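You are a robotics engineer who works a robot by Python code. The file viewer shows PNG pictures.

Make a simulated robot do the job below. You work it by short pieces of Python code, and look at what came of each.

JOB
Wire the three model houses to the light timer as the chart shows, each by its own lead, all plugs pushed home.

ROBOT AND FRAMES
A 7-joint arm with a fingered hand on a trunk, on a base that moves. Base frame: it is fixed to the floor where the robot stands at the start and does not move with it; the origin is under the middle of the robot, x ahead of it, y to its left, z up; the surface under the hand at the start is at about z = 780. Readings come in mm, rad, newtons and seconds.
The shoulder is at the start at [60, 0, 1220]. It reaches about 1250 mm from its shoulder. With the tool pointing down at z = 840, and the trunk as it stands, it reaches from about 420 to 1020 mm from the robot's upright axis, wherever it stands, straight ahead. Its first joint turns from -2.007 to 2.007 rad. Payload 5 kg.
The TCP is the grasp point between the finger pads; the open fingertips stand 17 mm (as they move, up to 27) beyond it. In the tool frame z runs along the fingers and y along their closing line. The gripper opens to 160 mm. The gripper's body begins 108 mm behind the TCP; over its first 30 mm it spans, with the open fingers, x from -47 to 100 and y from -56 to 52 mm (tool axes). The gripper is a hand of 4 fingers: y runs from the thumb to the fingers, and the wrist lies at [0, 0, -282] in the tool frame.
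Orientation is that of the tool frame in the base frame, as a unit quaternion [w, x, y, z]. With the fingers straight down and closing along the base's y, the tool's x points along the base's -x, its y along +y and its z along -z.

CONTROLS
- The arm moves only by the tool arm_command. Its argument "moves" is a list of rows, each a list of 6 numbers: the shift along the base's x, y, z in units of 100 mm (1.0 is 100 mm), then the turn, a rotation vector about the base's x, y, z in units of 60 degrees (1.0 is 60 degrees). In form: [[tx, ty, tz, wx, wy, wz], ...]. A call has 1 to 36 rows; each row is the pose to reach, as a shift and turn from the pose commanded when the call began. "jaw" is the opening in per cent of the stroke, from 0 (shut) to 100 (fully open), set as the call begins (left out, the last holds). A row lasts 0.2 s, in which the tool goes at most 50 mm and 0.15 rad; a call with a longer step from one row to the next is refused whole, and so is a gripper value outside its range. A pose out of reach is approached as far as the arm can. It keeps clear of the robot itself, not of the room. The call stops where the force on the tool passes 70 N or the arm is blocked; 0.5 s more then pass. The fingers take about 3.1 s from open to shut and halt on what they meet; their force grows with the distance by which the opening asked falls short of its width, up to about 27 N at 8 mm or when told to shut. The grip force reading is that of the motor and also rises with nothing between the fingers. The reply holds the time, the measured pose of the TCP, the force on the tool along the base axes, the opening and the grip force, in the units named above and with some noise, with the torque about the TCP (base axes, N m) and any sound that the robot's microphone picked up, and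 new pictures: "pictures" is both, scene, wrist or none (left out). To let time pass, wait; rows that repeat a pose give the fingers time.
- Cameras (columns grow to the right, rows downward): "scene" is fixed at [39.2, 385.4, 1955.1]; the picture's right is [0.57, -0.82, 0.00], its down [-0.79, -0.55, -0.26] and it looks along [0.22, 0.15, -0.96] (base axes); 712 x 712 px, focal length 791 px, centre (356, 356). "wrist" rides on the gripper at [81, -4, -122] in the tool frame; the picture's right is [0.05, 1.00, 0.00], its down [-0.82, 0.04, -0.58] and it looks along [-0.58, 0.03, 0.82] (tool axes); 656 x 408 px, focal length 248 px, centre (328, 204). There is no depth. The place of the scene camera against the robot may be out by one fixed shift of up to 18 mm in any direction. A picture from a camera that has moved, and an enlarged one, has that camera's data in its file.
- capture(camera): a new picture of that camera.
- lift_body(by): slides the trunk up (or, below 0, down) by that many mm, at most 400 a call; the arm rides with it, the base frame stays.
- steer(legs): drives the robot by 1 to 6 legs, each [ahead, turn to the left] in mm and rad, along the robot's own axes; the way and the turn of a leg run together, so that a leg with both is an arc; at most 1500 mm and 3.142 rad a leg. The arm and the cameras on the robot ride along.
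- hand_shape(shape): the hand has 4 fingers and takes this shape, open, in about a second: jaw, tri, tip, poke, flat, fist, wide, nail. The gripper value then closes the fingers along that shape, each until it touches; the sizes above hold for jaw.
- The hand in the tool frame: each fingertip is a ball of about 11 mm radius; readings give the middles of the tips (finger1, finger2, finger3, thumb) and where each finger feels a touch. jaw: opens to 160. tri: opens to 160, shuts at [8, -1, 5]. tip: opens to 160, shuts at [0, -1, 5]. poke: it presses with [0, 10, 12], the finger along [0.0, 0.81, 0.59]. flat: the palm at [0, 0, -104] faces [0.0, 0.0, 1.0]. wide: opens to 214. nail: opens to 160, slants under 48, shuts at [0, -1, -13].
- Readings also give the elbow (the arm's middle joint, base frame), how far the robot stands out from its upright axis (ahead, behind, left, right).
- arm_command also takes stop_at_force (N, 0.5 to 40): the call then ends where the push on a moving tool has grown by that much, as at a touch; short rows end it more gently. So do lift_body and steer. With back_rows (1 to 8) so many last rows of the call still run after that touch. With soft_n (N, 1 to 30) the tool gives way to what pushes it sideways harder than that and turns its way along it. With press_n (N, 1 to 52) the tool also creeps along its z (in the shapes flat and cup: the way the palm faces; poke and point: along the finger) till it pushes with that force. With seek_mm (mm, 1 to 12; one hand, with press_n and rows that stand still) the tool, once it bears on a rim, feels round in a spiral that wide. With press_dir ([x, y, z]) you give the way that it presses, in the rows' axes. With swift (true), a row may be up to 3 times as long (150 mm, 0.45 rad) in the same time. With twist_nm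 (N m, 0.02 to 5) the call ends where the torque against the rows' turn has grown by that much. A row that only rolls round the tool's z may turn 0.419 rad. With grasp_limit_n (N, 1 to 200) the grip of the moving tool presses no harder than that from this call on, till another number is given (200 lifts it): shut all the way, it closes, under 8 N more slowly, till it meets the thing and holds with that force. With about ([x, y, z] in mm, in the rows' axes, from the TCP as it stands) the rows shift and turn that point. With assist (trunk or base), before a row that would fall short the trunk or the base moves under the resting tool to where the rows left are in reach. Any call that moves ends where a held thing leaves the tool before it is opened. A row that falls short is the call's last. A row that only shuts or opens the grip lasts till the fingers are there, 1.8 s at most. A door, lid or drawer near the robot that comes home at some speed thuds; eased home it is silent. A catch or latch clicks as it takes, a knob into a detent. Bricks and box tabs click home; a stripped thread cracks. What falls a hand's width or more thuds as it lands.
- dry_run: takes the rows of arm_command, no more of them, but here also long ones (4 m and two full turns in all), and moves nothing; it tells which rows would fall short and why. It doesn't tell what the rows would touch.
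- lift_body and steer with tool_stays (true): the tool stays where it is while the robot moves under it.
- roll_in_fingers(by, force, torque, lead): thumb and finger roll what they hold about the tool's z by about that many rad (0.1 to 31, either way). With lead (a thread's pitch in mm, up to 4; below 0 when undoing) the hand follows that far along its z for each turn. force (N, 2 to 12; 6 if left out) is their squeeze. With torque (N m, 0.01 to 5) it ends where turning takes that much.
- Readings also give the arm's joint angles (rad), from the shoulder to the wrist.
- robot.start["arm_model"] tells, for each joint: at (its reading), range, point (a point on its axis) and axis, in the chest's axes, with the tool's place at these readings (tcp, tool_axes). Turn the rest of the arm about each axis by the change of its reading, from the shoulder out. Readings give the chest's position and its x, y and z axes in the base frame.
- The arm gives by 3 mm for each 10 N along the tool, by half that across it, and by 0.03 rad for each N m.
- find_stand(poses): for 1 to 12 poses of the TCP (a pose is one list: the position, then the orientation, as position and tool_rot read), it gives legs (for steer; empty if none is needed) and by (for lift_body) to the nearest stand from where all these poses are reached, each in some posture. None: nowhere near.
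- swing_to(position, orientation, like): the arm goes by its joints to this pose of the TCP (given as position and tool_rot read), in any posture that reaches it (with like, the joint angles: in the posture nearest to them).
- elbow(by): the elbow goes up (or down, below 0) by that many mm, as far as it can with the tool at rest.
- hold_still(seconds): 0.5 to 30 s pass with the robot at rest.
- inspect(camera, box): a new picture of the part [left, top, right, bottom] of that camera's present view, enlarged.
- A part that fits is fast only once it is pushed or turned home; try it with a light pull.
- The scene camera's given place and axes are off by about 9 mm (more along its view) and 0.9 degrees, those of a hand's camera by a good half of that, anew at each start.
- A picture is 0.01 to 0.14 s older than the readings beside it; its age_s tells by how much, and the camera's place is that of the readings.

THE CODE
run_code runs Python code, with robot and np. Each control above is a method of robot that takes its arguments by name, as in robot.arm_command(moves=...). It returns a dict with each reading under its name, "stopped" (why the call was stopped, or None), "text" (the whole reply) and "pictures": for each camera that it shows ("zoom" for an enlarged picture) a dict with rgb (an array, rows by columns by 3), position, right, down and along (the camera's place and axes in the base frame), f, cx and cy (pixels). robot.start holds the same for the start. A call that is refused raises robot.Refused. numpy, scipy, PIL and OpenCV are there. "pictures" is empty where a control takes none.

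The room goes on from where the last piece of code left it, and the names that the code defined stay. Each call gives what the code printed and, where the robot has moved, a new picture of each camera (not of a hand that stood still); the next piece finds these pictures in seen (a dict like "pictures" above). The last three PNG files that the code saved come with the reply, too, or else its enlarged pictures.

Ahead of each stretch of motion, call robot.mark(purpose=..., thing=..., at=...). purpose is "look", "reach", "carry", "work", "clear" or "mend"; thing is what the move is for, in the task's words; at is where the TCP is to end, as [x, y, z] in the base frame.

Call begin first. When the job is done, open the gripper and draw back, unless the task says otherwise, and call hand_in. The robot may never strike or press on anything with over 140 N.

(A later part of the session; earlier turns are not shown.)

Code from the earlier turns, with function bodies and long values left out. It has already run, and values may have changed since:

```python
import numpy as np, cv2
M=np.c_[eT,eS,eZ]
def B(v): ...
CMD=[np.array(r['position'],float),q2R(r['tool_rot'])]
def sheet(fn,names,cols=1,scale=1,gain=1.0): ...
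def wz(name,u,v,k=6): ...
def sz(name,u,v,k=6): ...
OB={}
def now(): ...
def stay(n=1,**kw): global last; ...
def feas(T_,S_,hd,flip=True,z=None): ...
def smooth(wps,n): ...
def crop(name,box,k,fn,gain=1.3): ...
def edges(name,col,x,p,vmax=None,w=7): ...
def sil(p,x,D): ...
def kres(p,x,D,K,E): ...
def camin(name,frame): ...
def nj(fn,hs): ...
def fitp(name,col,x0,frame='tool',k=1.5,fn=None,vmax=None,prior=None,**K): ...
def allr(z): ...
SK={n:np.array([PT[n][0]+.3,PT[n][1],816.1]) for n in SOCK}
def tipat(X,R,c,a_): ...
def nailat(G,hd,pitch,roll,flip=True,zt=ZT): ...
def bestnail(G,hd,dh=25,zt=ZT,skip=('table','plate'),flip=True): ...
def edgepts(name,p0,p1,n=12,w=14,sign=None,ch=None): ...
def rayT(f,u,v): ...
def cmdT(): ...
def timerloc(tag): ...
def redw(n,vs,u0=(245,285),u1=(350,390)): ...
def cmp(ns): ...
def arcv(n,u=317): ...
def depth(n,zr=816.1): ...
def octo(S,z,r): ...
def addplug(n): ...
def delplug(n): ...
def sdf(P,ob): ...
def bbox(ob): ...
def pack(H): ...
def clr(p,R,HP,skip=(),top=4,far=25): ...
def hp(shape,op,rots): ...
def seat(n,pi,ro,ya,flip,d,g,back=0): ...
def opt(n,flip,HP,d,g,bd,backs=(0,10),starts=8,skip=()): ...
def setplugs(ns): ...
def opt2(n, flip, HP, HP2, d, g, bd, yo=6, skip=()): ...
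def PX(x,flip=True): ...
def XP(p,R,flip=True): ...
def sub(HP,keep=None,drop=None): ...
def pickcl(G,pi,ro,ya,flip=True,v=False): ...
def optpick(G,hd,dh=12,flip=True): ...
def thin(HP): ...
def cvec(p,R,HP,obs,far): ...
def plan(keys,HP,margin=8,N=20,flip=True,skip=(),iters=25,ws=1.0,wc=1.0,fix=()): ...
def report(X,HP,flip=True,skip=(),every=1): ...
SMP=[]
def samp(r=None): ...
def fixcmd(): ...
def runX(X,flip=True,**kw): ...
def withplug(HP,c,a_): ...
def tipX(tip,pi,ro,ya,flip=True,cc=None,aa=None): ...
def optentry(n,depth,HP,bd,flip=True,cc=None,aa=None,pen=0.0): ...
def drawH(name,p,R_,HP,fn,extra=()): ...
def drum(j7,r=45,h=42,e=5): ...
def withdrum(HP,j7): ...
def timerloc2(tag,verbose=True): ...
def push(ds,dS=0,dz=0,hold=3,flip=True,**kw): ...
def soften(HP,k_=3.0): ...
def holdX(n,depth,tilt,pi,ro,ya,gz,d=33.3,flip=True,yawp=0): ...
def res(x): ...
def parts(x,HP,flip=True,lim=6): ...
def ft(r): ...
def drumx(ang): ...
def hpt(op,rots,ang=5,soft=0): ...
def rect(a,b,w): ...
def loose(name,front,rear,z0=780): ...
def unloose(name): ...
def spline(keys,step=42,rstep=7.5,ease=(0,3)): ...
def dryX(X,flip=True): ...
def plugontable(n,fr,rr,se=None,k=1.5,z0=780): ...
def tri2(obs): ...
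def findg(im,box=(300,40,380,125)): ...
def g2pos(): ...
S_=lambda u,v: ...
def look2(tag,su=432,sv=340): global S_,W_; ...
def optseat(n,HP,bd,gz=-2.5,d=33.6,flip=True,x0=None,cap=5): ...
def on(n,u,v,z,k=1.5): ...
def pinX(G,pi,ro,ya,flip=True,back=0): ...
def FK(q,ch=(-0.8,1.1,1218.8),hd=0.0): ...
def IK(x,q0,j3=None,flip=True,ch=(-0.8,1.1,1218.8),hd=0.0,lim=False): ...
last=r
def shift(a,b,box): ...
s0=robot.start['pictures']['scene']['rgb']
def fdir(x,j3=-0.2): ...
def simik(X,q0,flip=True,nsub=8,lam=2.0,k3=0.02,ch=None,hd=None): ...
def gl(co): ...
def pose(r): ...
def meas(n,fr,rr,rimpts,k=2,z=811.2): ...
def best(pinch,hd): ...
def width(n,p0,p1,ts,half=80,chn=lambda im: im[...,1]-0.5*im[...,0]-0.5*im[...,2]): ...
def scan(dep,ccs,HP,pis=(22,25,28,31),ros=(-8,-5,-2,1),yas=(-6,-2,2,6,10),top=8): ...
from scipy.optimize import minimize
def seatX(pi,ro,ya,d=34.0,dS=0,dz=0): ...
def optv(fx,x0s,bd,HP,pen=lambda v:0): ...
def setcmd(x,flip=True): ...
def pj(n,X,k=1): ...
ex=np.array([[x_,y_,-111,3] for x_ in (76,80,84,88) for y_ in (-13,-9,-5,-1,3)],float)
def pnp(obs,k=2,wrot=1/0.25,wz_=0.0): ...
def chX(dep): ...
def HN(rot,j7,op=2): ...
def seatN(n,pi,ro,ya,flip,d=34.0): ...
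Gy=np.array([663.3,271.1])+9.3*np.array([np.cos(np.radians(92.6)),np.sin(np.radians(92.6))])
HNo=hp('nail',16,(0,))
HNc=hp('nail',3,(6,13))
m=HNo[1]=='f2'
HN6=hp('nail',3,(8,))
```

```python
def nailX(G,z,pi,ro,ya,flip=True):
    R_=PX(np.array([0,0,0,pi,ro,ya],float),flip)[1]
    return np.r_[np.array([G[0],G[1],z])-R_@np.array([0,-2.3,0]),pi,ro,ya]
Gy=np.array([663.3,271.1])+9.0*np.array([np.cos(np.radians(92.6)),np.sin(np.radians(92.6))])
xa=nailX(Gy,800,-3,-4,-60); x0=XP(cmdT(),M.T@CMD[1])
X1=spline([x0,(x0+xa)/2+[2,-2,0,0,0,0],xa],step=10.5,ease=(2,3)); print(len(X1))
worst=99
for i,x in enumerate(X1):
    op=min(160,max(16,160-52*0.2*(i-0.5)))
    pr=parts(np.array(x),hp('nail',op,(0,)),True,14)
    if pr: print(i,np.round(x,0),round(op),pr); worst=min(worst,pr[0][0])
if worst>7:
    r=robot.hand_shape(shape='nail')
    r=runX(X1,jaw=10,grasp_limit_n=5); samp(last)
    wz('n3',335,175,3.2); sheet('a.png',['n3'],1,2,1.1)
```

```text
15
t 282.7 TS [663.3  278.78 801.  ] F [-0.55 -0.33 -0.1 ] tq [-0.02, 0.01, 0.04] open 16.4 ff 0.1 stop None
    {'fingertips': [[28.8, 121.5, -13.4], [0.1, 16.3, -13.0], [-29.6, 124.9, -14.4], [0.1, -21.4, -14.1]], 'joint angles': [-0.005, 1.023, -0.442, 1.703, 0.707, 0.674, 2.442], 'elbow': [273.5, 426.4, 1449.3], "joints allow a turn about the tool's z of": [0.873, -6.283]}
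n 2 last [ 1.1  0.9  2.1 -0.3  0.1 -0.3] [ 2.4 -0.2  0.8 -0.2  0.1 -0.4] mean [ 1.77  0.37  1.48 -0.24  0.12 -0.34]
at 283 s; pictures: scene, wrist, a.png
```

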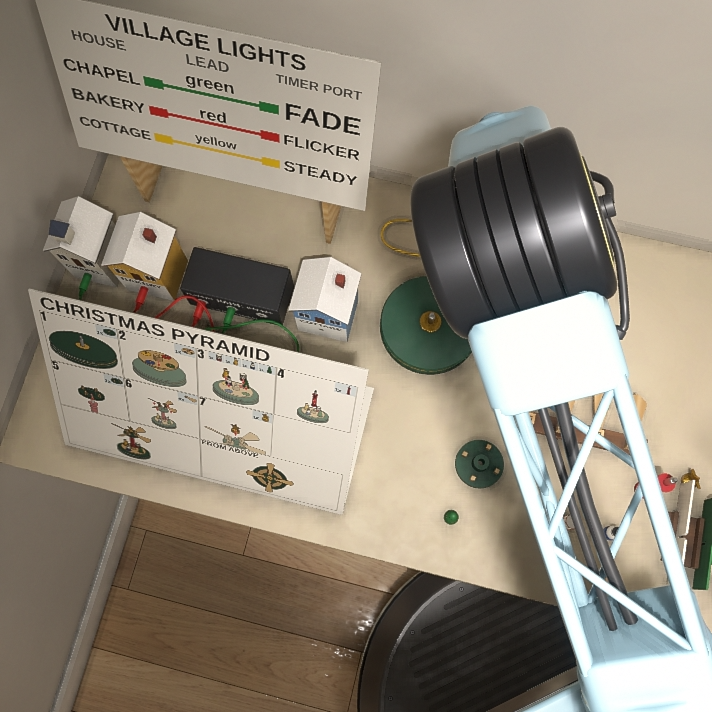

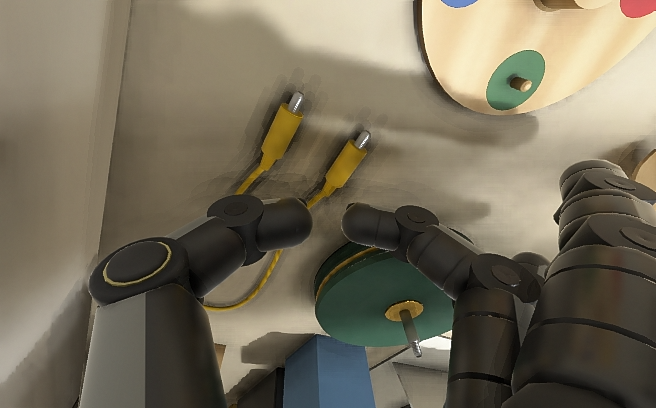

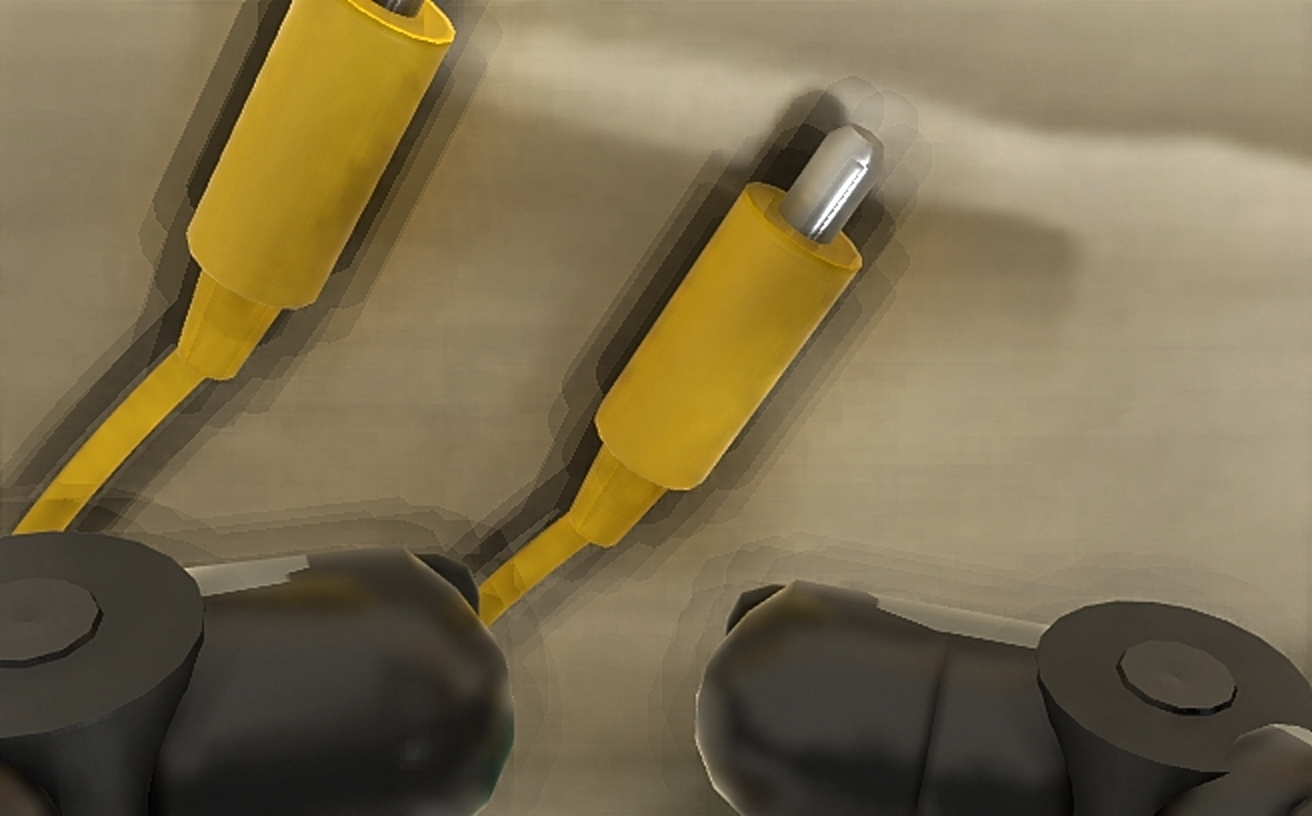

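```python
pn,Rn=now(); print(XP(pn,Rn).round(1))
a=on('n3',805,228,786,2); b=on('n3',645,452,786,2); u_=(a-b)/np.linalg.norm(a-b); print(a.round(1),b.round(1),np.linalg.norm(a-b).round(1),np.degrees(np.arctan2(u_[1],u_[0])).round(1))
pl=pn.copy(); pl[2]=780.6
for nm,(u,v),z in (('front',(805,228),786),('rear',(645,452),786),('se',(590,527),786),('c1',(540,565),785.3),('c2',(490,607),784.3),('far se',(205,362),786),('far c1',(110,440),784.5),('far c2',(40,525),783)):
    X=on('n3',u,v,z,2); print(nm,X.round(1),(Rn.T@(X-pl)).round(1))
for (u,v) in ((300,155),(293,170),(290,182)):
    X=on('n1',*(0,0),783,2) if False else None
print([ (Rn.T@(on('n1',u,v,z,2)-pl)).round(1) for u,v,z in ((440,540,786),(410,575,784.8),(385,612,783.5),(362,660,782.5),(340,725,782))])
```

```text
[662.1 279.8 802.3  -2.8  -4.2 -60.3]
[664.3 246.3 786. ] [663.7 272.4 786. ] 26.1 -88.7
front [664.3 246.3 786. ] [30.  15.  -5.8]
rear [663.7 272.4 786. ] [ 7.   2.6 -5.6]
se [663.6 282.3 786. ] [-1.7 -2.2 -5.5]
c1 [665.2 289.1 785.3] [-6.8 -6.9 -4.9]
c2 [666.4 296.9 784.3] [-12.9 -11.9  -4. ]
far se [702.9 283.9 786. ] [ 16.3 -36.9  -9. ]
far c1 [706.8 296.7 784.5] [  7.2 -46.8  -7.7]
far c2 [708.8 310.1 783. ] [ -3.5 -55.3  -6.3]
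[array([-1.9, -2. , -5.5]), array([-7.4, -7.8, -4.4]), array([-13.5, -13.1,  -3.2]), array([-21.8, -18.4,  -2.2]), array([-33.4, -24.1,  -1.5])]
at 283 s; pictures: none, as the robot has not moved
```

```python
x0=XP(cmdT(),M.T@CMD[1]); d_=Rn@np.array([-0.9,1.1,0])
x1=x0+np.r_[d_[:2],-16.5,0,0,0]
r=runX([x0+(x1-x0)*k for k in (0.4,0.8,1.0)],stop_at_force=3)
r=stay(4,press_n=3,press_dir=[0,0,-1])
wz('n4',335,190,4); sheet('a.png',['n4'],1,2,1.2)
```

```text
t 283.7 TS [659.75 279.59 785.8 ] F [ 0.19 -0.07  0.3 ] tq [0.01, 0.02, 0.01] open 16.4 ff 0.1 stop None
    {'fingertips': [[29.7, 125.1, -15.7], [-0.2, 18.6, -12.1], [-30.3, 122.6, -13.9], [0.6, -20.9, -14.7]], 'joint angles': [0.002, 1.045, -0.429, 1.7, 0.719, 0.654, 2.435], 'elbow': [278.2, 433.1, 1437.3], "joints allow a turn about the tool's z of": [0.873, -6.283]}
t 284.9 TS [660.21 279.95 781.9 ] F [-0.07  0.67  0.6 ] tq [0.02, 0.02, -0.07] open 16.4 ff 0.0 stop None
    {'mean force': [0.11, 0.24, -0.37], 'fingertips': [[29.7, 125.1, -15.7], [-0.2, 18.6, -12.1], [-30.3, 122.6, -13.9], [0.6, -20.9, -14.7]], 'joint angles': [0.003, 1.051, -0.426, 1.698, 0.723, 0.651, 2.431], 'elbow': [278.9, 432.9, 1435.1], "joints allow a turn about the tool's z of": [0.873, -6.283]}
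at 285 s; pictures: scene, wrist, a.png
```

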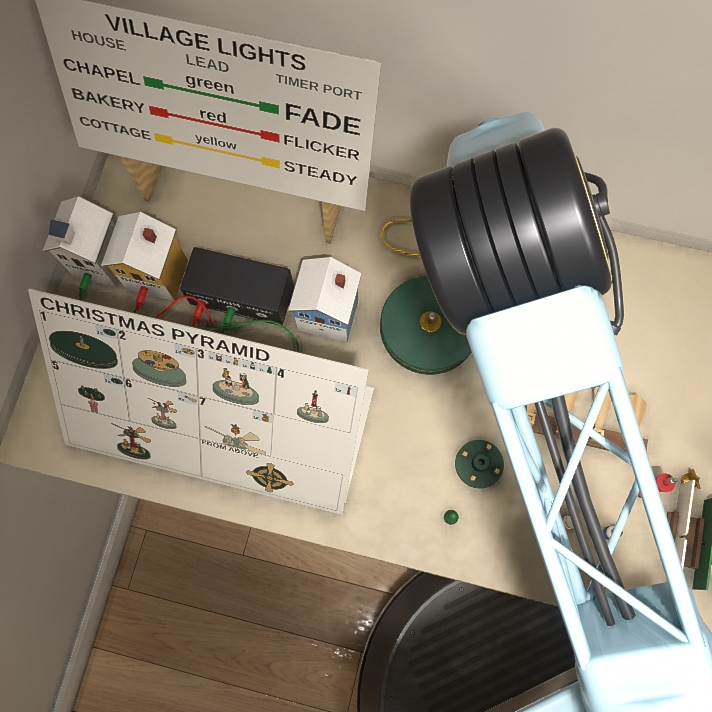

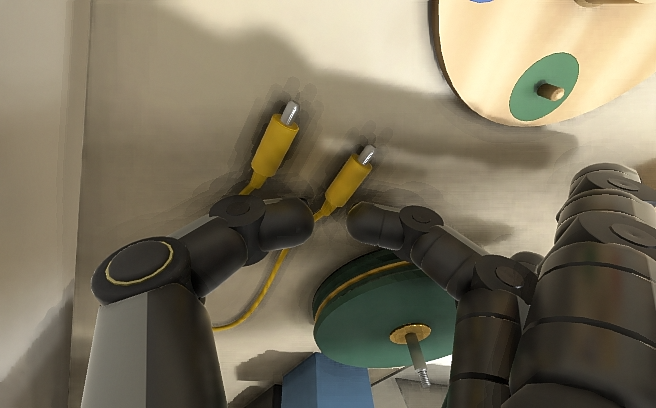

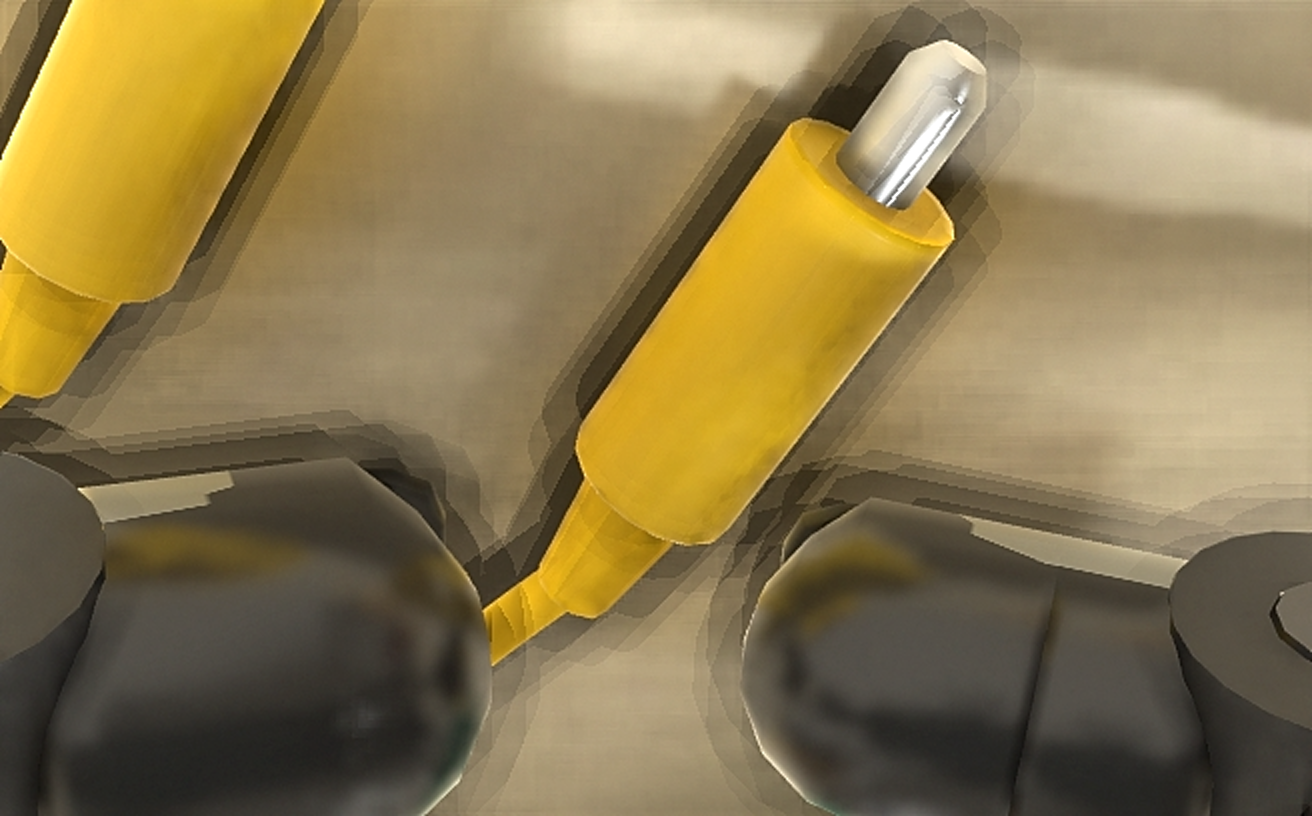

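```python
pn,Rn=now(); print(XP(pn,Rn).round(1))
c2,a2,xx=fitp('n4','yellow',x0=[31,14,-3,0.5,-0.05],fn='o.png',k=2,tip=(958,57))
print('rear',(c2-26*a2).round(1),'se',(c2-36.5*a2).round(1))
```

```text
[660.4 279.9 782.   -2.8  -4.2 -60.5]
n4 front [31.98, 12.87, -4.91] yaw 27.0 pitch -2.2 tip [39.99, 16.96, -5.26] d35 [0.8, -3.0, -3.5] n 113 cost 4.4 k [2.84 1.05] sd [0.14, 0.1, 0.39] [0.45 1.13]
rear [ 8.8  1.1 -3.9] se [-0.5 -3.7 -3.5]
at 285 s; pictures: o.png
```

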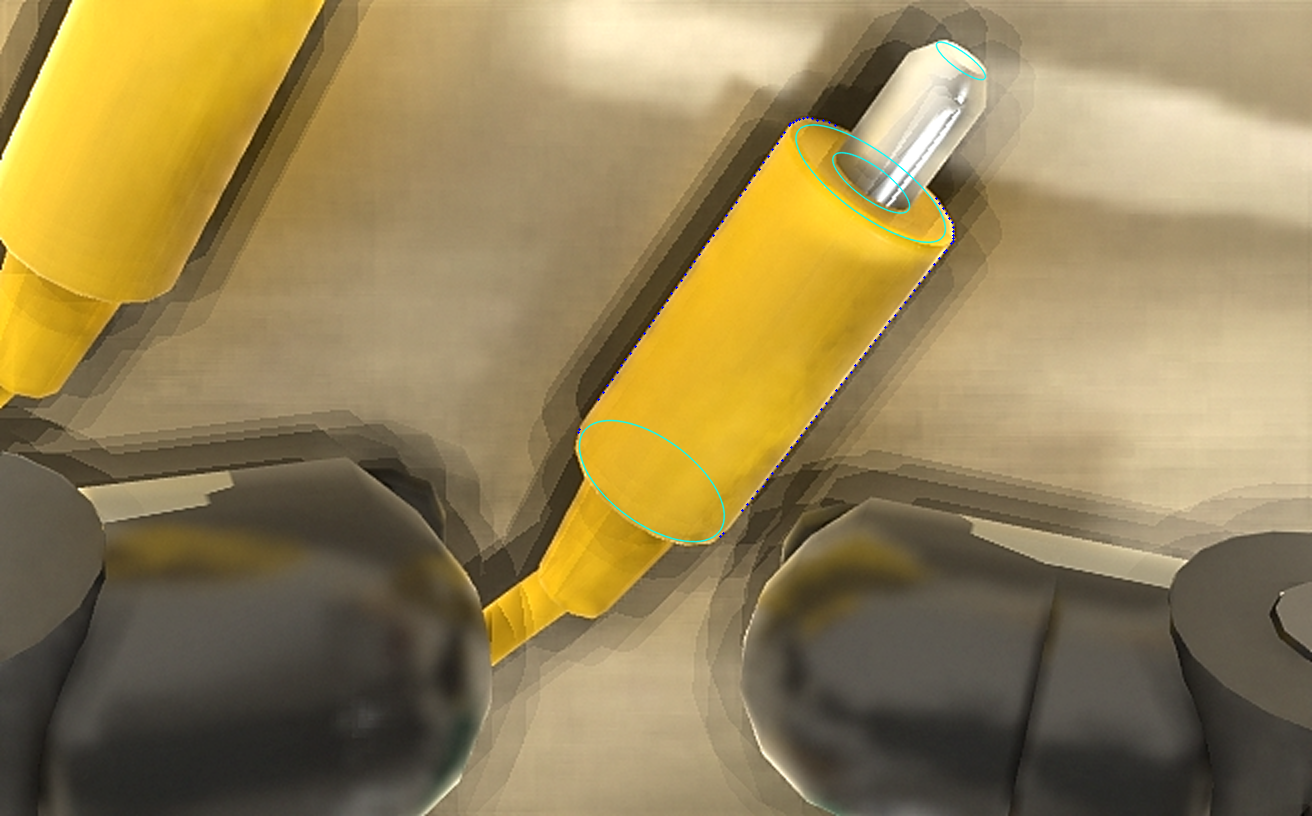

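```python
x0=XP(cmdT(),M.T@CMD[1]); d_=Rn@np.array([1.0,0,0]); x1=x0+np.r_[d_[:2],0,0,0,0.8]
r=runX([x1]*6,press_n=3,press_dir=[0,0,-1]); 
if r['mean force'][2]<1.0: r=stay(3,press_n=3,press_dir=[0,0,-1])
r=stay(4,jaw=0,grasp_limit_n=5,press_n=3,press_dir=[0,0,-1])
x0=XP(cmdT(),M.T@CMD[1])
robot.mark(purpose='carry',thing='yellow lead plug to the COTTAGE socket',at=[float(v) for v in B((461,491,812))])
r=runX([x0+[0,0,8*k,0,0,0] for k in (1,2,3,4,5)]); SMP.clear(); samp(last)
wz('n5',329,171,4.6); sheet('a.png',['n5'],1,1.5,1.2)
```

```text
t 286.4 TS [661.6  279.11 779.1 ] F [ 0.75 -0.28  3.1 ] tq [0.05, -0.05, -0.02] open 16.6 ff 0.0 stop None
    {'mean force': [0.84, 0.4, 2.32], 'fingertips': [[29.7, 125.1, -15.7], [-0.2, 18.6, -12.1], [-30.3, 122.6, -13.9], [0.5, -19.9, -14.8]], 'touch': [None, None, None, [0.8, -22.0, -2.2]], 'joint angles': [0.009, 1.052, -0.421, 1.696, 0.717, 0.644, 2.412], 'elbow': [281.7, 429.5, 1436.5], "joints allow a turn about the tool's z of": [0.873, -6.283]}
t 288.3 TS [660.95 278.82 778.7 ] F [-1.51 -0.6   2.2 ] tq [0.0, 0.06, 0.08] open 0.1 ff 4.8 stop None
    {'mean force': [-0.24, 0.07, 2.83], 'fingertips': [[30.1, 110.9, -4.5], [0.6, 8.5, -12.1], [-30.2, 109.8, -3.5], [0.1, -13.3, -14.3]], 'touch': [[30.7, 110.0, 6.0], [1.8, 1.6, -7.6], [-39.4, 89.2, -17.6], [1.1, -7.0, -6.1]], 'joint angles': [0.009, 1.054, -0.421, 1.696, 0.717, 0.646, 2.412], 'elbow': [280.4, 430.7, 1431.9], "joints allow a turn about the tool's z of": [0.873, -6.283]}
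t 289.8 TS [659.42 278.43 820.7 ] F [ 0.63 -0.03  0.  ] tq [-0.02, 0.02, -0.03] open 0.1 ff 2.8 stop None
    {'fingertips': [[29.8, 109.7, -2.9], [0.8, 8.3, -12.5], [-30.4, 112.3, -4.0], [0.1, -13.3, -14.3]], 'touch': [None, [4.1, -0.6, -5.9], None, [4.2, -3.7, -6.0]], 'joint angles': [-0.014, 0.993, -0.454, 1.719, 0.693, 0.689, 2.429], 'elbow': [265.7, 424.1, 1462.1], "joints allow a turn about the tool's z of": [0.873, -6.283]}
n 2 last [-1.4  0.1  1.4 -0.2  0.1 -0. ] [-2.2 -0.7  1.6 -0.1  0.1 -0.1] mean [-1.81 -0.3   1.49 -0.17  0.08 -0.07]
at 290 s; pictures: scene, wrist, a.png
```

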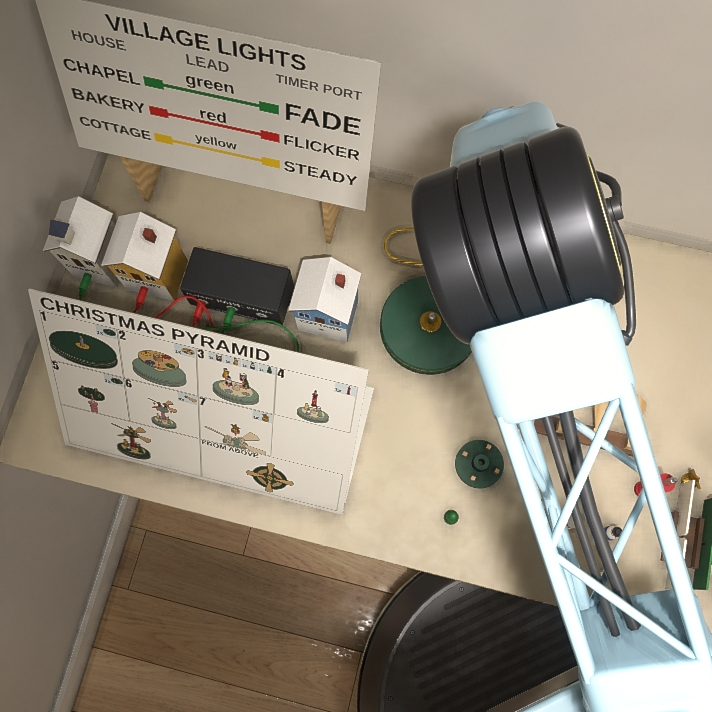

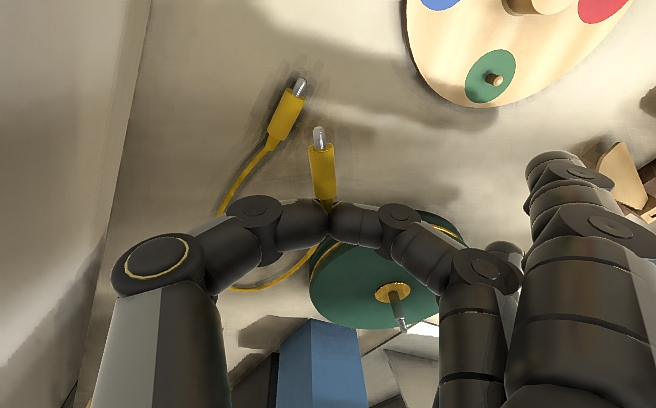

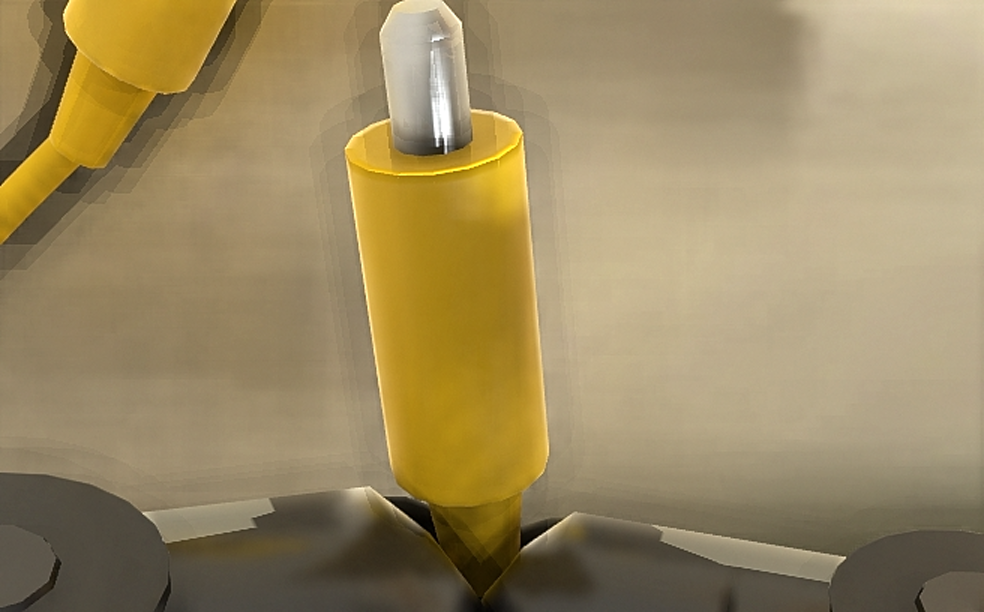

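```python
c,a_,xx=fitp('n5','yellow',x0=[39,-6,-6,-0.12,-0.05],fn='o.png',rim=(440,176),base=(433,155))
print('rear',(c-26*a_).round(1),'se',(c-36.5*a_).round(1))
sn=robot.capture(camera='scene')['pictures']['scene']['rgb']
print(shift(s0,sn,(378,290,442,380)), shift(s0,sn,(416,306,448,338)))
sz('s2',420,300,4); sheet('a.png',['s2'],1,1.2,1.3)
```

```text
n5 front [37.93, -7.11, -3.86] yaw -8.1 pitch 0.7 tip [46.84, -8.37, -3.74] d35 [3.3, -2.2, -4.3] n 127 cost 9.7 k [-1.29  0.32] sd [0.1, 0.02, 0.25] [0.11 0.45]
rear [12.2 -3.4 -4.2] se [ 1.8 -2.  -4.3]
[-0.05 -0.34] [ 0.11 -0.28]
at 290 s; pictures: o.png, a.png
```

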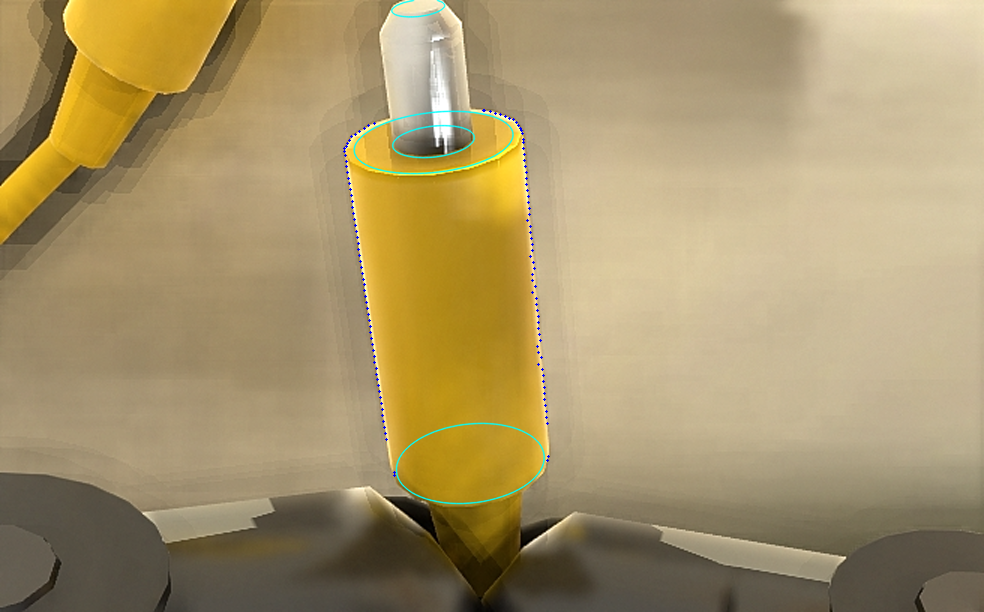

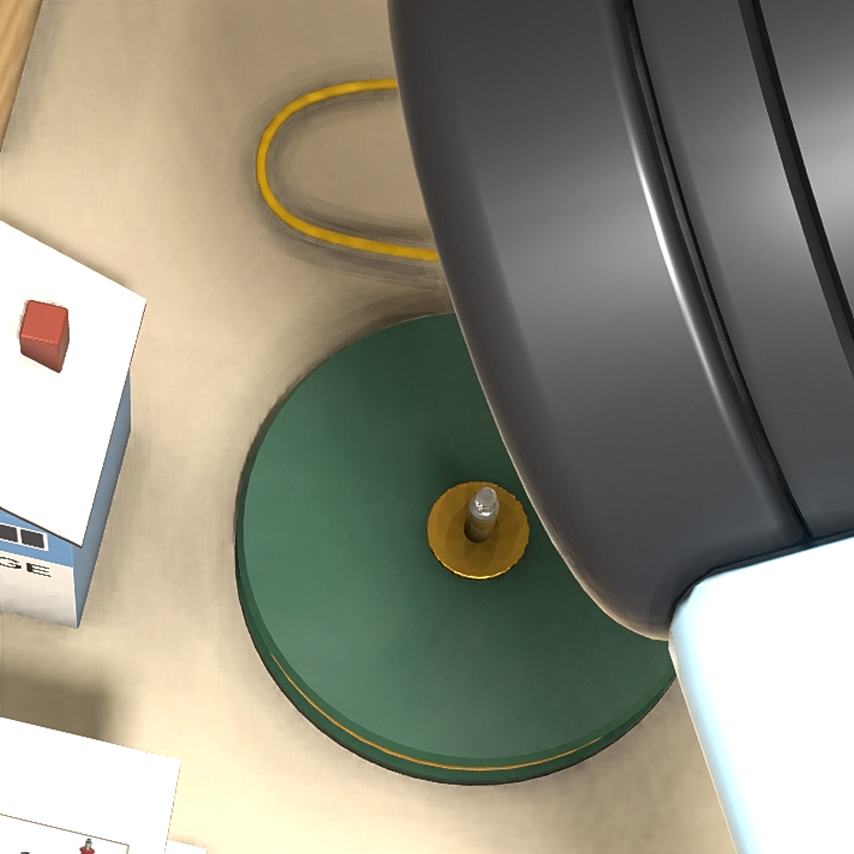

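```python
unloose('yfar'); print([k for k in OB if 'yfar' in k])
x0=XP(cmdT(),M.T@CMD[1])+[-1.2,-0.2,1.0,0,0,0]; setcmd(x0); SMP.clear()
HY=withplug(HN(9,2.3),c,a_)
P1=np.array([462,300,1045,0,-3,-45.])
X1=spline([x0,[635,283,895,-2,-4,-58],[555,292,990,-1,-3,-52],P1],step=19,ease=(2,4)); print(len(X1),min(clr(*PX(x),HY)[0][0] for x in X1)); 
r=runX(X1); samp(last)
sz('s2',450,280,3); sheet('a.png',['s2'],1,1.3,1.2)
```

```text
[]
20 25
t 294.2 TS [ 461.75  299.75 1043.6 ] F [-0.31  0.87  0.1 ] tq [-0.01, 0.03, -0.01] open 0.1 ff 3.2 stop None
    {'fingertips': [[30.4, 109.8, -4.2], [-0.3, 6.6, -11.9], [-30.1, 112.3, -6.6], [0.1, -13.3, -14.3]], 'touch': [None, [3.0, -0.3, -5.7], None, [3.7, -3.8, -6.7]], 'joint angles': [-0.476, 0.415, -0.679, 2.196, 0.384, 0.703, 2.562], 'elbow': [71.5, 281.1, 1664.8], "joints allow a turn about the tool's z of": [1.047, -6.283]}
n 2 last [-1.9  0.8 -0.6 -0.   0.2 -0.3] [-0.3 -0.3 -1.4  0.1  0.  -0.1] mean [-1.06  0.28 -1.01  0.04  0.1  -0.19]
at 295 s; pictures: scene, wrist, a.png
```

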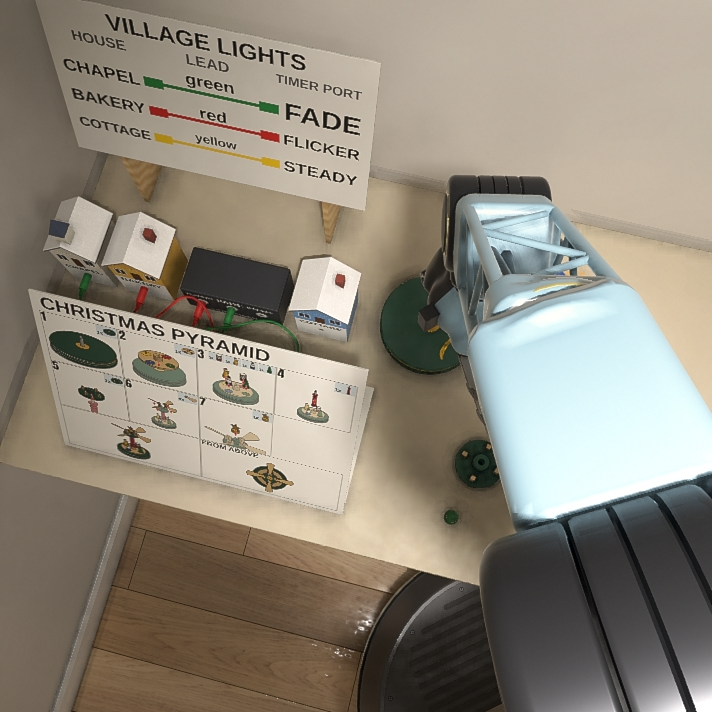

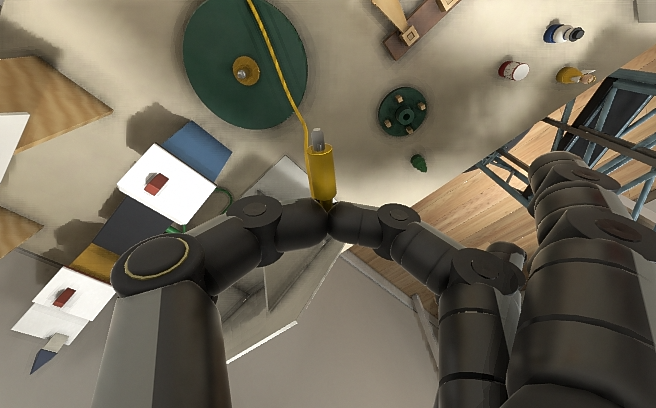

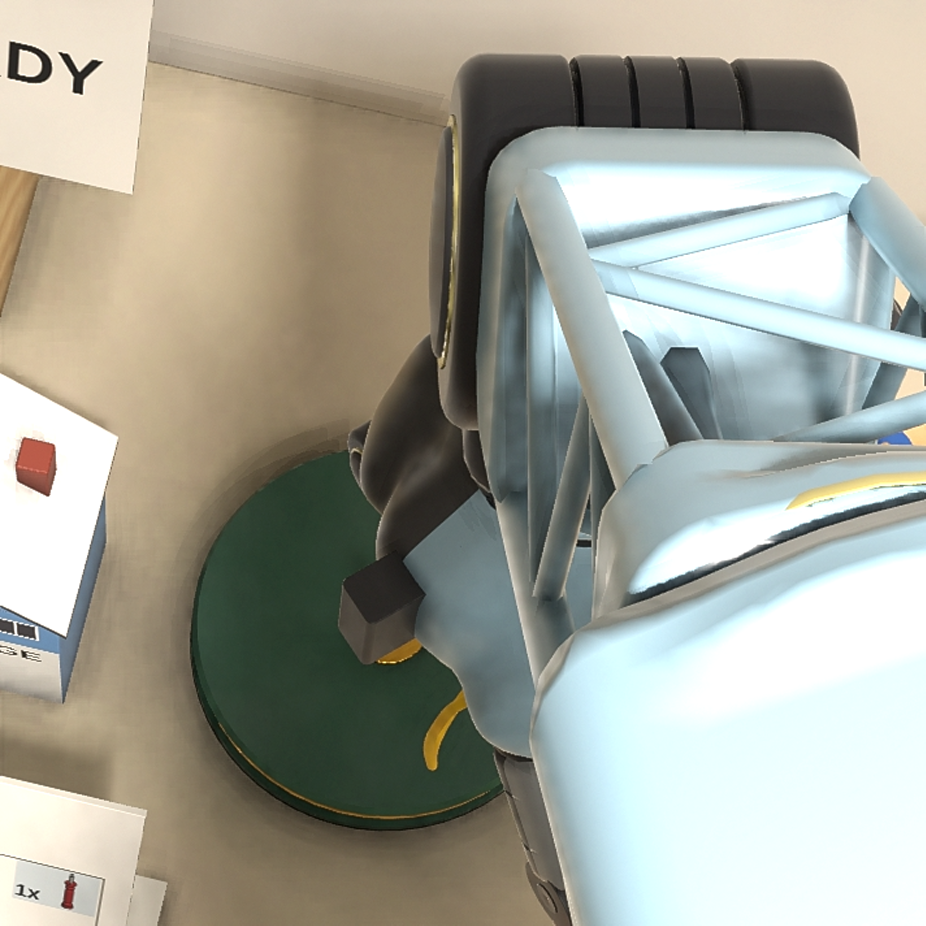

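```python
P2=np.array([453,304,1048,13,-3,-42.])
print(parts(P2,HY,True,25))
r=runX([P1+(P2-P1)*k for k in (0.15,0.4,0.65,0.88,1.0)]); samp(last)
wz('n6',235,40,4); sheet('a.png',['n6'],1,1.5,1.2)
```

```text
[]
t 296.8 TS [ 453.75  302.35 1047.5 ] F [-0.35 -0.94 -0.2 ] tq [-0.0, 0.04, -0.06] open 0.1 ff 3.2 stop None
    {'fingertips': [[30.4, 109.8, -4.2], [-0.3, 6.6, -11.9], [-30.1, 112.3, -6.6], [0.1, -13.3, -14.3]], 'touch': [None, [3.1, 0.2, -6.5], None, [4.5, -3.7, -6.5]], 'joint angles': [-0.77, 0.447, -0.857, 2.243, 0.183, 0.604, 2.789], 'elbow': [7.1, 292.6, 1657.1], "joints allow a turn about the tool's z of": [1.047, -6.283]}
n 4 last [ 0.3  0.1  0.7  0.2 -0.1 -0.3] [ 0.8 -1.6 -0.5  0.2 -0.1 -0.2] mean [-0.27 -0.25 -0.46  0.12  0.02 -0.21]
at 297 s; pictures: scene, wrist, a.png
```

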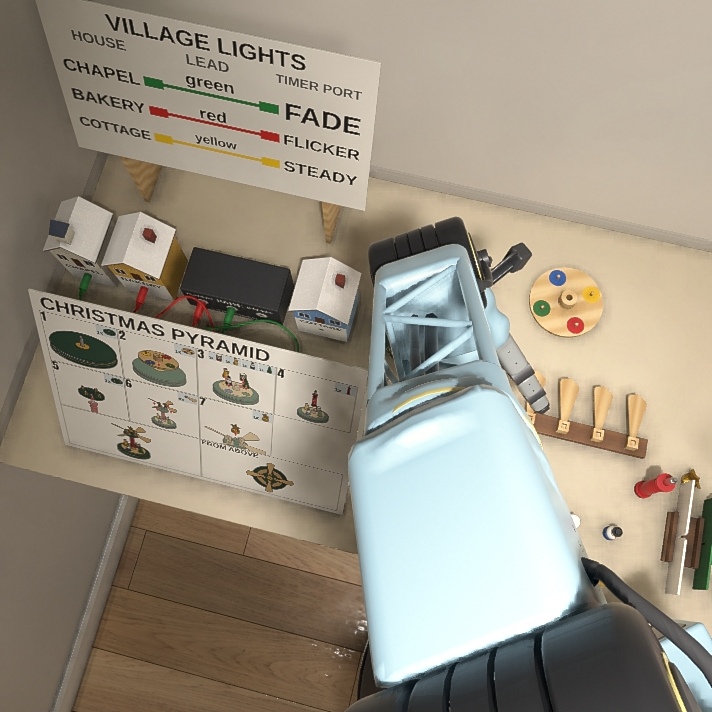

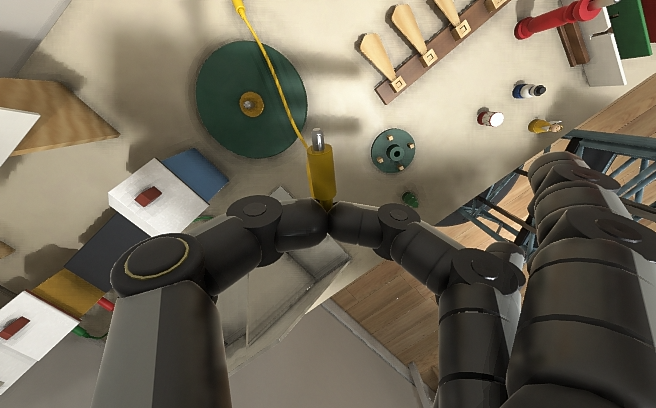

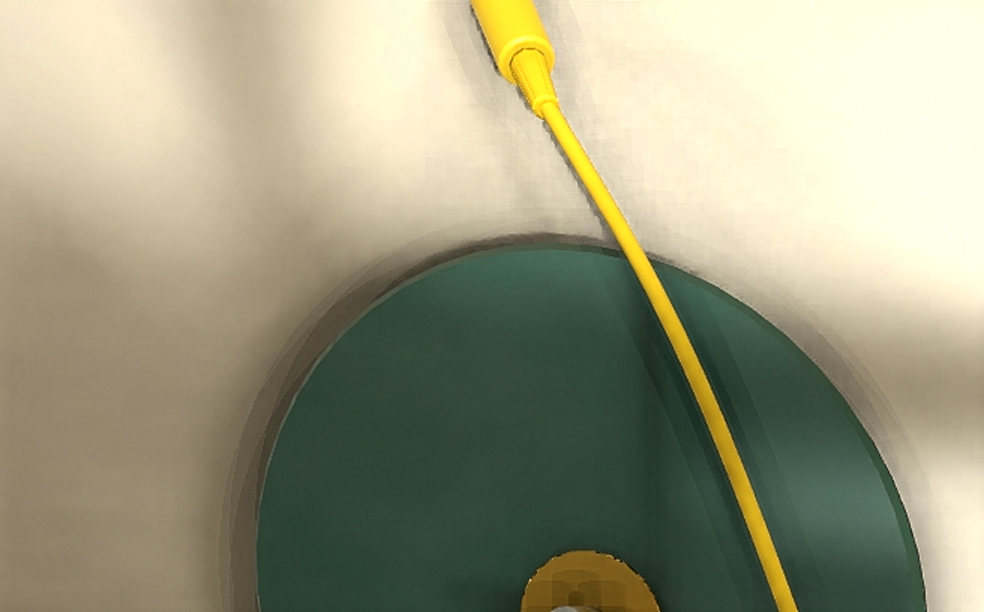

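```python
for nm,(u,v),z in (('rear',(526,62),786),('se',(546,105),786),('body',(503,0),786)): print(nm,on('n6',u,v,z).round(1))
se=on('n6',546,105,786); b=on('n6',526,62,786); a=on('n6',503,0,786); u_=(a-b)/np.linalg.norm(a-b); hdB=np.degrees(np.arctan2(u_[1],u_[0])); print(hdB,np.linalg.norm(se-cmdT()))
GB=b[:2]-9*u_[:2]
for ya in (hdB-10,hdB,hdB+10):
    x=nailX(GB,780.6,3,4,ya,False); p_,R_=PX(x,False); print(round(ya),clr(p_,R_,HNo,skip=('table',))[:3],clr(p_,R_,HN6,skip=('table',))[:2])
print(np.linalg.norm(se-np.array([445,495,816])))
c,a_,xx=fitp(wz('n7',329,171,4.6) and 'n7' or 'n7','yellow',x0=xx,fn='o.png')
```

```text
rear [639.8 275.4 786. ]
se [632.1 277.7 786. ]
body [650.1 271.3 786. ]
-22.03231966532539 318.4270997574126
-32 [(16.24, 'f2', 'disc'), (29.12, 'th', 'platter')] [(15.78, 'f2', 'disc'), (31.02, 'th', 'platter')]
-22 [(12.43, 'f2', 'disc'), (22.2, 'th', 'platter')] [(8.96, 'f1', 'disc'), (24.32, 'th', 'platter')]
-12 [(4.98, 'f2', 'disc'), (16.98, 'th', 'platter')] [(-4.0, 'f1', 'disc'), (19.94, 'th', 'platter')]
288.297402891271
n7 front [37.52, -7.67, -4.76] yaw -8.4 pitch -1.5 tip [46.42, -8.99, -5.0] d35 [2.9, -2.5, -3.9] n 79 cost 15.2 k [] sd [0.17, 0.03, 0.4] [0.15 2.08]
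at 297 s; pictures: o.png
```

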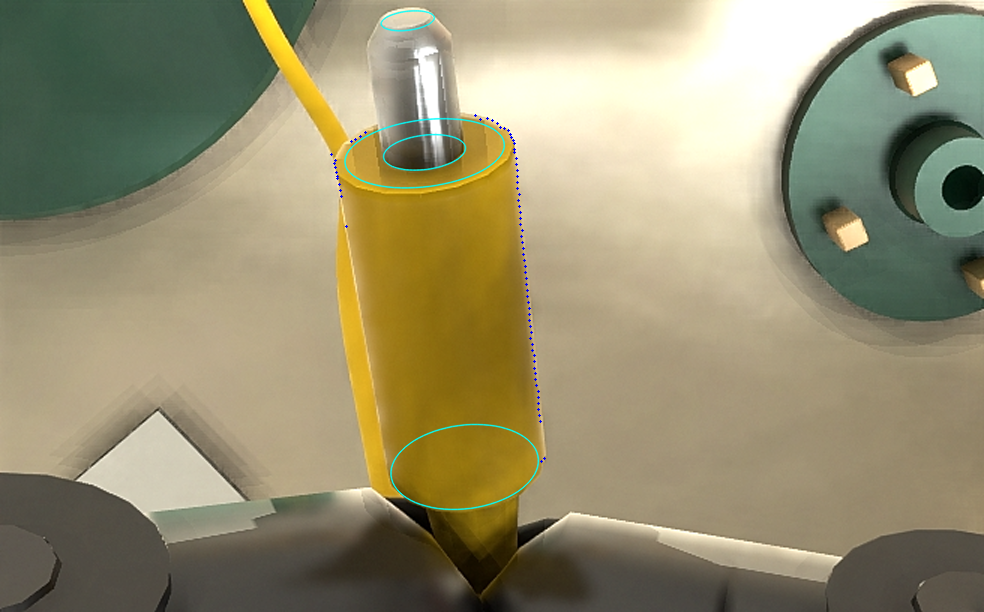

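```python
c,a_,xx=fitp('n7','yellow',x0=xx,rim=(427,192),base=(424,170),tip=(405,18))
HC=withdrum(hp('nail',2,(8,13)),2.35); HC=(np.vstack([HC[0],ex]),np.r_[HC[1],['cam']*len(ex)])
def optE(n,dep,flip,H_,x0s,bd,amax=6):
    def ang(v):
        R_=PX(np.array([0,0,0,*v],float),flip)[1]; return np.degrees(np.arccos((R_@a_)[0]))
    best_=None
    for x0_ in x0s:
        s_=minimize(lambda v:-min(clr(*PX(tipX(np.array(SK[n])+[dep,0,0],*v,flip,c,a_),flip),H_)[0][0],7)+0.15*ang(v)+max(0,ang(v)-amax),x0_,method='Nelder-Mead',bounds=bd,options=dict(initial_simplex=np.array(x0_)+np.vstack([np.zeros(3),np.diag([-2,4,2])]),xatol=0.1,fatol=0.03,maxfev=200))
        if best_ is None or s_.fun<best_.fun: best_=s_
    x=tipX(np.array(SK[n])+[dep,0,0],*best_.x,flip,c,a_); print(dep,x.round(1),'ang',ang(best_.x).round(1),parts(x,H_,flip,8)); return x
for dep in (-6,0,5,9,12):
    optE('cottage',dep,True,HC,[(3,-16,-8),(0,-8,-6)],[(-10,10),(-30,5),(-16,3)])
```

```text
n7 front [37.58, -7.68, -5.0] yaw -8.4 pitch -1.6 tip [46.48, -9.0, -5.25] d35 [3.0, -2.5, -4.0] n 78 cost 14.9 k [0.24 0.34 1.81 0.63] sd [0.15, 0.02, 0.37] [0.12 0.46]
-6 [441.6 492.  814.2   0.7 -22.8  -9.2] ang 1.2 [(7.0, 'palm', 'cotroof'), (7.0, 'wrist', 'placard'), (7.2, 'f3', 'rib1')]
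0 [447.8 490.5 813.9   1.6 -24.6  -7.8] ang 1.3 [(5.87, 'f1', 'cotroof'), (5.92, 'wrist', 'placard'), (6.2, 'palm', 'cotroof')]
5 [452.8 491.6 812.2   3.3 -22.4  -9.7] ang 1.3 [(5.15, 'f1', 'cotroof'), (5.15, 'palm', 'cotroof'), (5.71, 'wrist', 'placard')]
9 [456.7 491.8 813.5   0.6 -18.7  -8.8] ang 0.6 [(2.86, 'palm', 'cotroof'), (3.27, 'f1', 'cotroof'), (7.53, 'cam', 'cotroof')]
12 [459.7 491.9 812.5   1.9 -18.4  -9.2] ang 0.7 [(2.63, 'palm', 'cotroof'), (2.64, 'f1', 'cotroof')]
at 297 s; pictures: none, as the robot has not moved
```

```python
OC=(2.5,-20.5,-9.3)
for dep in (-5,0,5,9,12.5):
    x=tipX(np.array(SK['cottage'])+[dep,0,0],*OC,True,c,a_); print(dep,x.round(1),parts(x,HC,True,8))
HY=withplug(HC,c,a_)
xpre=tipX(np.array(SK['cottage'])+[-5,0,1],1.0,-21,-9.3,True,c,a_)
x0=XP(cmdT(),M.T@CMD[1])
keys=[x0,[472,362,1005,3,-5,-28],[474,368,930,-2,-8,-15],[462,385,870,-3,-13,-10],[446,440,832,-1,-19,-9],xpre]
XC=plan(keys,HY,margin=12,N=18,ws=2.0); XC=XC[0] if isinstance(XC,tuple) else XC
report(XC,HY)
print([round(np.linalg.norm(np.array(x[:3])-se)) for x in XC])
```

```text
-5 [442.8 491.7 812.4   2.5 -20.5  -9.3] [(2.38, 'wrist', 'placard'), (5.88, 'f3', 'rib1'), (7.37, 'palm', 'cotroof')]
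0 [447.8 491.7 812.4   2.5 -20.5  -9.3] [(4.02, 'palm', 'cotroof'), (5.06, 'wrist', 'placard')]
5 [452.8 491.7 812.4   2.5 -20.5  -9.3] [(3.19, 'palm', 'cotroof'), (5.85, 'f1', 'cotroof')]
9 [456.8 491.7 812.4   2.5 -20.5  -9.3] [(2.85, 'f1', 'cotroof'), (3.19, 'palm', 'cotroof')]
12.5 [460.3 491.7 812.4   2.5 -20.5  -9.3] [(0.7, 'f1', 'cotroof'), (3.19, 'palm', 'cotroof')]
0 [453.0, 304.0, 1048.0, 13.0, -3.0, -42.0] [(25, '', '')] mid 25
1 [452.2, 315.2, 1035.2, 10.2, -4.8, -39.7] [(25, '', '')] mid 25
2 [451.5, 326.4, 1022.5, 7.4, -6.5, -37.4] [(25, '', '')] mid 25
3 [450.7, 337.5, 1009.7, 4.8, -8.3, -35.1] [(25, '', '')] mid 25
4 [449.8, 348.6, 996.9, 2.3, -10.0, -32.8] [(25, '', '')] mid 25
5 [448.8, 359.7, 984.1, -0.1, -11.6, -30.6] [(25, '', '')] mid 25
6 [447.8, 370.7, 971.3, -2.2, -13.1, -28.5] [(40.35, 'f3', 'placard')] mid 32.97
7 [446.6, 381.6, 958.5, -4.0, -14.6, -26.4] [(26.6, 'f3', 'placard')] mid 20.79
8 [445.3, 392.4, 945.7, -5.5, -15.9, -24.3] [(16.0, 'f3', 'placard'), (57.87, 'th', 'cotroof')] mid 12.63
9 [443.8, 403.1, 932.8, -6.6, -17.0, -22.4] [(11.54, 'f3', 'placard'), (39.75, 'th', 'cotroof')] mid 11.53
10 [442.1, 413.7, 919.9, -7.3, -18.1, -20.5] [(10.5, 'palm', 'placard'), (22.1, 'th', 'cotroof')] mid 11.34
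11 [440.3, 424.1, 906.9, -7.4, -18.9, -18.8] [(11.27, 'th', 'cotroof'), (11.47, 'blk', 'placard')] mid 9.84
12 [438.5, 434.4, 893.9, -7.1, -19.6, -17.2] [(10.8, 'th', 'cotroof'), (11.19, 'blk', 'placard')] mid 10.55
13 [437.1, 444.4, 880.9, -6.4, -20.1, -15.7] [(10.97, 'blk', 'placard'), (12.67, 'plug', 'cotroof')] mid 11.61
14 [436.2, 454.3, 867.8, -5.3, -20.5, -14.2] [(12.39, 'plug', 'cot'), (13.57, 'blk', 'placard')] mid 11.62
15 [436.0, 463.9, 854.6, -3.9, -20.7, -12.9] [(11.66, 'plug', 'cot'), (16.25, 'blk', 'placard')] mid 11.2
16 [436.9, 473.5, 841.4, -2.4, -20.9, -11.6] [(10.75, 'plug', 'cot'), (15.79, 'cam', 'cotroof')] mid 9.67
17 [439.1, 482.8, 828.1, -0.7, -21.0, -10.4] [(8.61, 'plug', 'cot'), (10.7, 'cam', 'cotroof')] mid 6.88
18 [442.6, 492.1, 814.7, 1.0, -21.0, -9.3] [(5.17, 'plug', 'cot'), (6.24, 'palm', 'cotroof')] mid 6.88
[318, 310, 302, 294, 288, 282, 277, 274, 271, 270, 269, 270, 271, 273, 276, 279, 282, 285, 288]
at 297 s; pictures: none, as the robot has not moved
```

```python
fixcmd(); SMP.clear()
XC=np.array(XC); XC[0]=XP(cmdT(),M.T@CMD[1])
XC2=spline(list(XC[::2]),step=17,ease=(2,4)); print(len(XC2),min(clr(*PX(x),HY)[0][0] for x in XC2[:-3])); dryX(XC2)
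r=runX(XC2); samp(last)
wz('o1',329,171,4.6); sz('o2',325,335,6); sheet('a.png',['o2'],1,1.3,1.3)
```

```text
cmd [ 452.73  303.75 1047.54   12.9    -2.92  -42.21]
21 8.96
every row is in reach
fingertips at the last pose, as now bent (base frame): [[289.0, 524.0, 857.0], [240.0, 615.0, 827.0], [231.0, 510.0, 858.0], [236.0, 634.0, 822.0]]
t 301.3 TS [443.11 492.45 813.6 ] F [ 0.89 -0.76  0.  ] tq [-0.03, -0.01, 0.0] open 0.1 ff 2.4 stop None
    {'fingertips': [[30.4, 109.8, -4.2], [-0.3, 6.6, -11.9], [-30.1, 112.3, -6.6], [0.1, -13.3, -14.3]], 'touch': [None, [2.4, 0.7, -6.9], None, [3.5, -3.5, -7.3]], 'joint angles': [-0.592, 1.038, -0.457, 1.691, 0.304, 0.82, 2.44], 'elbow': [24.4, 500.1, 1440.8], "joints allow a turn about the tool's z of": [1.047, -6.283]}
n 2 last [ 0.3  1.8  0.6  0.2 -0.  -0. ] [ 0.5  0.4 -1.1  0.2  0.   0. ] mean [ 0.37  1.08 -0.21  0.17  0.02  0.01]
at 301 s; pictures: scene, wrist, a.png
```

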